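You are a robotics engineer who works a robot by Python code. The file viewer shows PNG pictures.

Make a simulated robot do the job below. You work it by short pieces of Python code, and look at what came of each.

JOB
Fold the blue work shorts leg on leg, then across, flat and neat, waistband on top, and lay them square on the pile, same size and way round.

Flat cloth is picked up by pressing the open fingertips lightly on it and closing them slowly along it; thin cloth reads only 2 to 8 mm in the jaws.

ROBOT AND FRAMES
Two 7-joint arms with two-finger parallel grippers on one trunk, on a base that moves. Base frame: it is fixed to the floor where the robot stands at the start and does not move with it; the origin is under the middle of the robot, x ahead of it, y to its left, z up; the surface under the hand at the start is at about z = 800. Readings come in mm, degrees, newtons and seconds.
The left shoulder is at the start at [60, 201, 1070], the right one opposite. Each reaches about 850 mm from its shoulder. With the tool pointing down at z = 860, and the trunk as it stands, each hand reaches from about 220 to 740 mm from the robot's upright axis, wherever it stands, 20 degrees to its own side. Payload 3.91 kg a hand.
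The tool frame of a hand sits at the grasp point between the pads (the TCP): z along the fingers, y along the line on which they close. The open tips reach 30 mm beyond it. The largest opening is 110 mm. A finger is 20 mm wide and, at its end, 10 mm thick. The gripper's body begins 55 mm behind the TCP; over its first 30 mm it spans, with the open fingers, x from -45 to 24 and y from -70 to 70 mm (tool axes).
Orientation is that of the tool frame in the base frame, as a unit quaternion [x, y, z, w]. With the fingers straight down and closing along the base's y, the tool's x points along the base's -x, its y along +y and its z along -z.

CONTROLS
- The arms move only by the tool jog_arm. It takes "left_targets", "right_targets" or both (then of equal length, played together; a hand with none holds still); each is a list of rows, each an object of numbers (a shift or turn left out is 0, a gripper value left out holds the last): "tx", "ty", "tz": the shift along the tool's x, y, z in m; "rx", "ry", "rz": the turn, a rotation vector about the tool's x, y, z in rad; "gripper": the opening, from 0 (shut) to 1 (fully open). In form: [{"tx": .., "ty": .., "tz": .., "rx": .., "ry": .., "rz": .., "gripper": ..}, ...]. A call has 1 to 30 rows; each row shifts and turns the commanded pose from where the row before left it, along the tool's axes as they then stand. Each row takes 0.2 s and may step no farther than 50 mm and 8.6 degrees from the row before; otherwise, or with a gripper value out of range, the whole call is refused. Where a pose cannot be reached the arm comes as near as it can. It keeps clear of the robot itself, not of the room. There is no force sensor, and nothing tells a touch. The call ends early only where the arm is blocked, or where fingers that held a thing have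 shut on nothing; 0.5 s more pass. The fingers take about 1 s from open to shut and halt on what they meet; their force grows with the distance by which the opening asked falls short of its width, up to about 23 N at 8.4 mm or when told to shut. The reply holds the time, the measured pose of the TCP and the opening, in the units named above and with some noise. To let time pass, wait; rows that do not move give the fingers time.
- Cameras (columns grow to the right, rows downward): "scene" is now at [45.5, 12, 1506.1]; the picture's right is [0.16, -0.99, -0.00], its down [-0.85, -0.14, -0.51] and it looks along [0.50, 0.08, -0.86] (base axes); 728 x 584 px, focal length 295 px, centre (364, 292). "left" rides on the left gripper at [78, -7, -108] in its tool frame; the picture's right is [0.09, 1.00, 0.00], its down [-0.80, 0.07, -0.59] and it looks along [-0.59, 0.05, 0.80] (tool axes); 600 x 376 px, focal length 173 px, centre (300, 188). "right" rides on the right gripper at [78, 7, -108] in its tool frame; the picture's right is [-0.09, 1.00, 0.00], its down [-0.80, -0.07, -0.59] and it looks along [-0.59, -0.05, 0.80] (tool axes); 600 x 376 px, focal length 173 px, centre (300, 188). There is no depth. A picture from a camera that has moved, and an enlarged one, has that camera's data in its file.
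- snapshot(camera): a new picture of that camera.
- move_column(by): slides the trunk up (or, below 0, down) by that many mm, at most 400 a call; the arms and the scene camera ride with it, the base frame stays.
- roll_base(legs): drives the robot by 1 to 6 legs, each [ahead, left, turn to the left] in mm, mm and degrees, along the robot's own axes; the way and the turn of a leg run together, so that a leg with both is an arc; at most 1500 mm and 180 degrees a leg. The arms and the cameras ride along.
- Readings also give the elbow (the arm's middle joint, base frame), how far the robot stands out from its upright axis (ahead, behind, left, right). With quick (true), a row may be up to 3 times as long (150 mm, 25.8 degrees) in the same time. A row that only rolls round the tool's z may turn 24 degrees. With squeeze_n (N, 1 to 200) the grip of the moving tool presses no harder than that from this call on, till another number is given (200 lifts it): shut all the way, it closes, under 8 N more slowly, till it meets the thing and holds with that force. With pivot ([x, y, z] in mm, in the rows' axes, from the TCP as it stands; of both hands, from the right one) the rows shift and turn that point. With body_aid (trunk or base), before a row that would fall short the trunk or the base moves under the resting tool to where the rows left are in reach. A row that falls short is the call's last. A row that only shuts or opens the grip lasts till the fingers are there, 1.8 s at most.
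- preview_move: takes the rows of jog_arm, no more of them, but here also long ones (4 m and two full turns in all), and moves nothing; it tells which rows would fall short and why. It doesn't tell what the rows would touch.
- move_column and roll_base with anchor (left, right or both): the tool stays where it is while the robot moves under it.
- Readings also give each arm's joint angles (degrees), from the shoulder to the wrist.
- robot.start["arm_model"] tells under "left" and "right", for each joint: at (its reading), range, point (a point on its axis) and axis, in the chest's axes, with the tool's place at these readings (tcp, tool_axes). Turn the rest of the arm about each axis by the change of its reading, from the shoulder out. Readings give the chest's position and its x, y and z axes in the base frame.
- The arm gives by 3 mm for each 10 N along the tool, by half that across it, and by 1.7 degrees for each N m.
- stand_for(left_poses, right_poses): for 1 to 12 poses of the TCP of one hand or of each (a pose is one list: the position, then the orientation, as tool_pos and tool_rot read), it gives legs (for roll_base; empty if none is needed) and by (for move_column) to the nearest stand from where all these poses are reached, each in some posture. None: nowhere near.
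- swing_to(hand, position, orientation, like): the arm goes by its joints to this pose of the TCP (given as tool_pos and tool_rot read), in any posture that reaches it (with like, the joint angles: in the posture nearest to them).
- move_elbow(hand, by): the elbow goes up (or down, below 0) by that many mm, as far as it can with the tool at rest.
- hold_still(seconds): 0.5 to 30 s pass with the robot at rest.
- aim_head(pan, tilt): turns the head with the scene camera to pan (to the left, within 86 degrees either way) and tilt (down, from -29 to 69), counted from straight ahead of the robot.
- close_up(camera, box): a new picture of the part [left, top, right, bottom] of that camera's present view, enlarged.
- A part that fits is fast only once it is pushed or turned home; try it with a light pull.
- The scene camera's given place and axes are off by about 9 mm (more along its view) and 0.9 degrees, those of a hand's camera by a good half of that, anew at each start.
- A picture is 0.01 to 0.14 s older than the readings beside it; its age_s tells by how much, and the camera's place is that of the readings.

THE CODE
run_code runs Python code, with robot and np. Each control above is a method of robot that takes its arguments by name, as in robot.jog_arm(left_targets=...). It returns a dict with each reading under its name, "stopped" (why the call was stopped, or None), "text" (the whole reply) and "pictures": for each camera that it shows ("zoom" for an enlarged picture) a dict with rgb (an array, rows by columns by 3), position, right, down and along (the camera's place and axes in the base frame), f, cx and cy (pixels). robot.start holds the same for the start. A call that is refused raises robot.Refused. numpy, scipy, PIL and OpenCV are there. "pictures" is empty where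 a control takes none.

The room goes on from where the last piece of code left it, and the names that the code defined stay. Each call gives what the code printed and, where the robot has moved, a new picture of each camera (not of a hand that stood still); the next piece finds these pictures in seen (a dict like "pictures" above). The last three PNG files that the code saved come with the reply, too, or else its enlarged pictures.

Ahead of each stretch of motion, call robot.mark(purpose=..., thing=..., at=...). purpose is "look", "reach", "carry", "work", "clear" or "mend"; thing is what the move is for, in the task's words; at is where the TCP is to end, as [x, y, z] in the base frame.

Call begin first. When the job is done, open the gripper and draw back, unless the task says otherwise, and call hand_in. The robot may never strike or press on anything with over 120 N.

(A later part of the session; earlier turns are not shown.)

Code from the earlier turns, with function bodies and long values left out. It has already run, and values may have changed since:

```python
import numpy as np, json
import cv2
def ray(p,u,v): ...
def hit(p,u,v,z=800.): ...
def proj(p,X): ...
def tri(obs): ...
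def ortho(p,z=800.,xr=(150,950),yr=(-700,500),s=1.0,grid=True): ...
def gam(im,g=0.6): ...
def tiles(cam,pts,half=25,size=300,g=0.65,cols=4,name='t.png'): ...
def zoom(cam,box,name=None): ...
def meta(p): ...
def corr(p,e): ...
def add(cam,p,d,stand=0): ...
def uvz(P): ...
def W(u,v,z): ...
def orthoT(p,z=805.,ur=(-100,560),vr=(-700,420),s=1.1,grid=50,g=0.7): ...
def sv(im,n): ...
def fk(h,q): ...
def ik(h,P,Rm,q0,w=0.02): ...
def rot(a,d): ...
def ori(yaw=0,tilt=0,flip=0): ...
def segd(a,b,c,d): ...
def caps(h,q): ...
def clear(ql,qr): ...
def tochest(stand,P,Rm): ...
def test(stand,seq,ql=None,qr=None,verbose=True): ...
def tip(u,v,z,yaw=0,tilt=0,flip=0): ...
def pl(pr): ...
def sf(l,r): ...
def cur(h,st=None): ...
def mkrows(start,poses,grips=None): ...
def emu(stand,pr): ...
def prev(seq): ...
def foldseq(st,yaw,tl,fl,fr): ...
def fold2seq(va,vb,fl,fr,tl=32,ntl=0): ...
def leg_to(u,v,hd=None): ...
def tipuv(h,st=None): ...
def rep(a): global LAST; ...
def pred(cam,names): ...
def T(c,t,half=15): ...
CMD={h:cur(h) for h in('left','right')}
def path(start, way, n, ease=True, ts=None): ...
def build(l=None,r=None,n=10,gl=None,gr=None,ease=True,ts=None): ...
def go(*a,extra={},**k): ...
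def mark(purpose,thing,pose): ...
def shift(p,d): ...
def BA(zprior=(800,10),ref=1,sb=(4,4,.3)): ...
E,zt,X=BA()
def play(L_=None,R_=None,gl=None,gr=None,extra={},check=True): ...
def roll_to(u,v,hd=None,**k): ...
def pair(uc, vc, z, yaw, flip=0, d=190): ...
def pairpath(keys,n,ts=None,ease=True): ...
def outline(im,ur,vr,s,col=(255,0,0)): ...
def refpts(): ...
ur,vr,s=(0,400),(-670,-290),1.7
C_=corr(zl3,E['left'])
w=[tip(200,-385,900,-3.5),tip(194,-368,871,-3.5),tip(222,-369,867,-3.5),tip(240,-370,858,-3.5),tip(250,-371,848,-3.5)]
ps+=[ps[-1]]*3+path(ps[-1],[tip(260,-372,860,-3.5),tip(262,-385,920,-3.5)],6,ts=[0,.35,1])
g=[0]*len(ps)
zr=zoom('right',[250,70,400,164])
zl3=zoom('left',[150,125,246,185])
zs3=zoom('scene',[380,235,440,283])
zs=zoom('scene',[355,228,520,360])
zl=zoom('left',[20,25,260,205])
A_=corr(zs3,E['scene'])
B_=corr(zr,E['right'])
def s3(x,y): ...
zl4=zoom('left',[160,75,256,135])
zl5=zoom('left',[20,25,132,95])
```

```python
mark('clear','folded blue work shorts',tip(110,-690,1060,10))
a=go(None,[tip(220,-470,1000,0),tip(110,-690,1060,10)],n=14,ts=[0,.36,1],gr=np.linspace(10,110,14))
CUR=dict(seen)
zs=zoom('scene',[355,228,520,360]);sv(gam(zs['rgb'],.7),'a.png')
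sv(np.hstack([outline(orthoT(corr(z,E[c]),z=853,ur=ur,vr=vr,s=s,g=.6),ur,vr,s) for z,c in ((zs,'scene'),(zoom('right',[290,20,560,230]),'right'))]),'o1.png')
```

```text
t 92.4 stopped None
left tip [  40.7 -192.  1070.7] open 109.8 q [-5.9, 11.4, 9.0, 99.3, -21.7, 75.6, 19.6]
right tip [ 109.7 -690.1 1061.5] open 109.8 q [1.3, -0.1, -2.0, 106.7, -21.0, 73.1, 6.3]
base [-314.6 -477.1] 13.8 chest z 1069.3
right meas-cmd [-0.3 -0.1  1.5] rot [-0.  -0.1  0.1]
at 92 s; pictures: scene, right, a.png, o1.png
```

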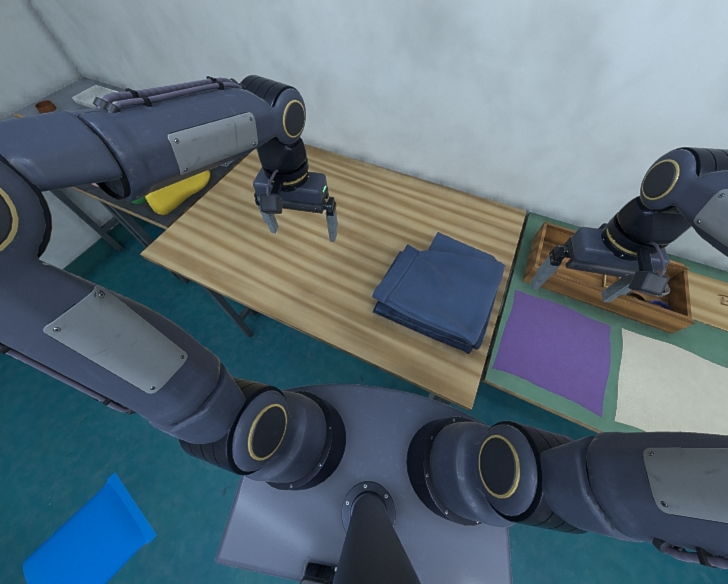

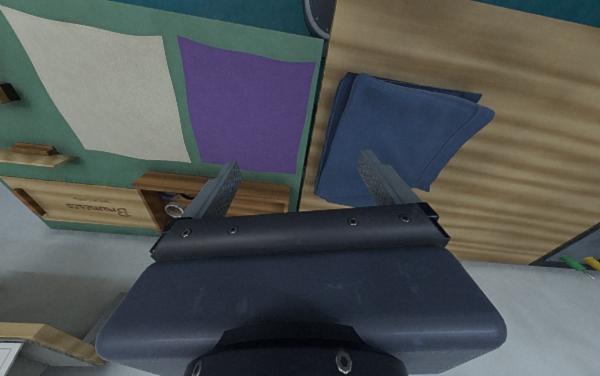

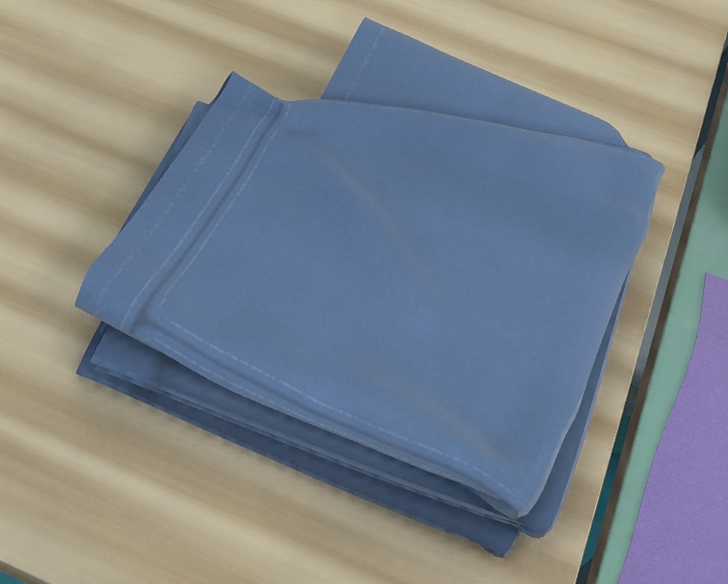

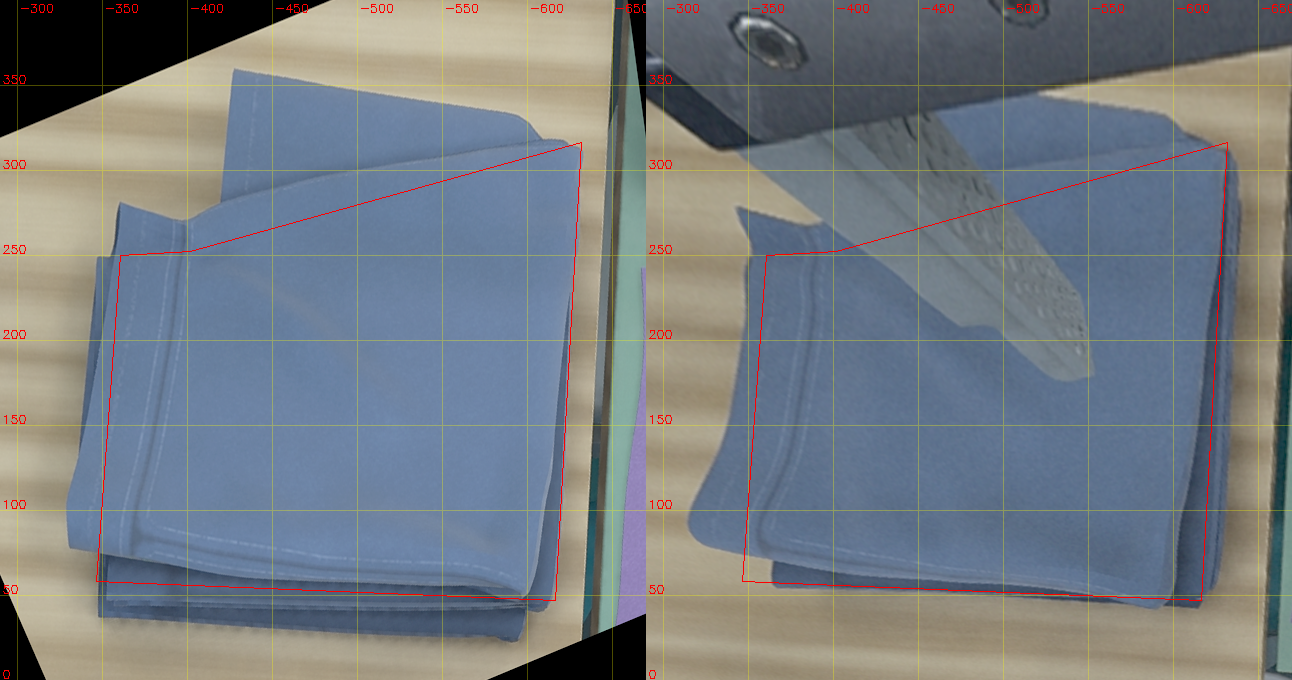

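Request:
hand_in()

```text
Handed in.
```

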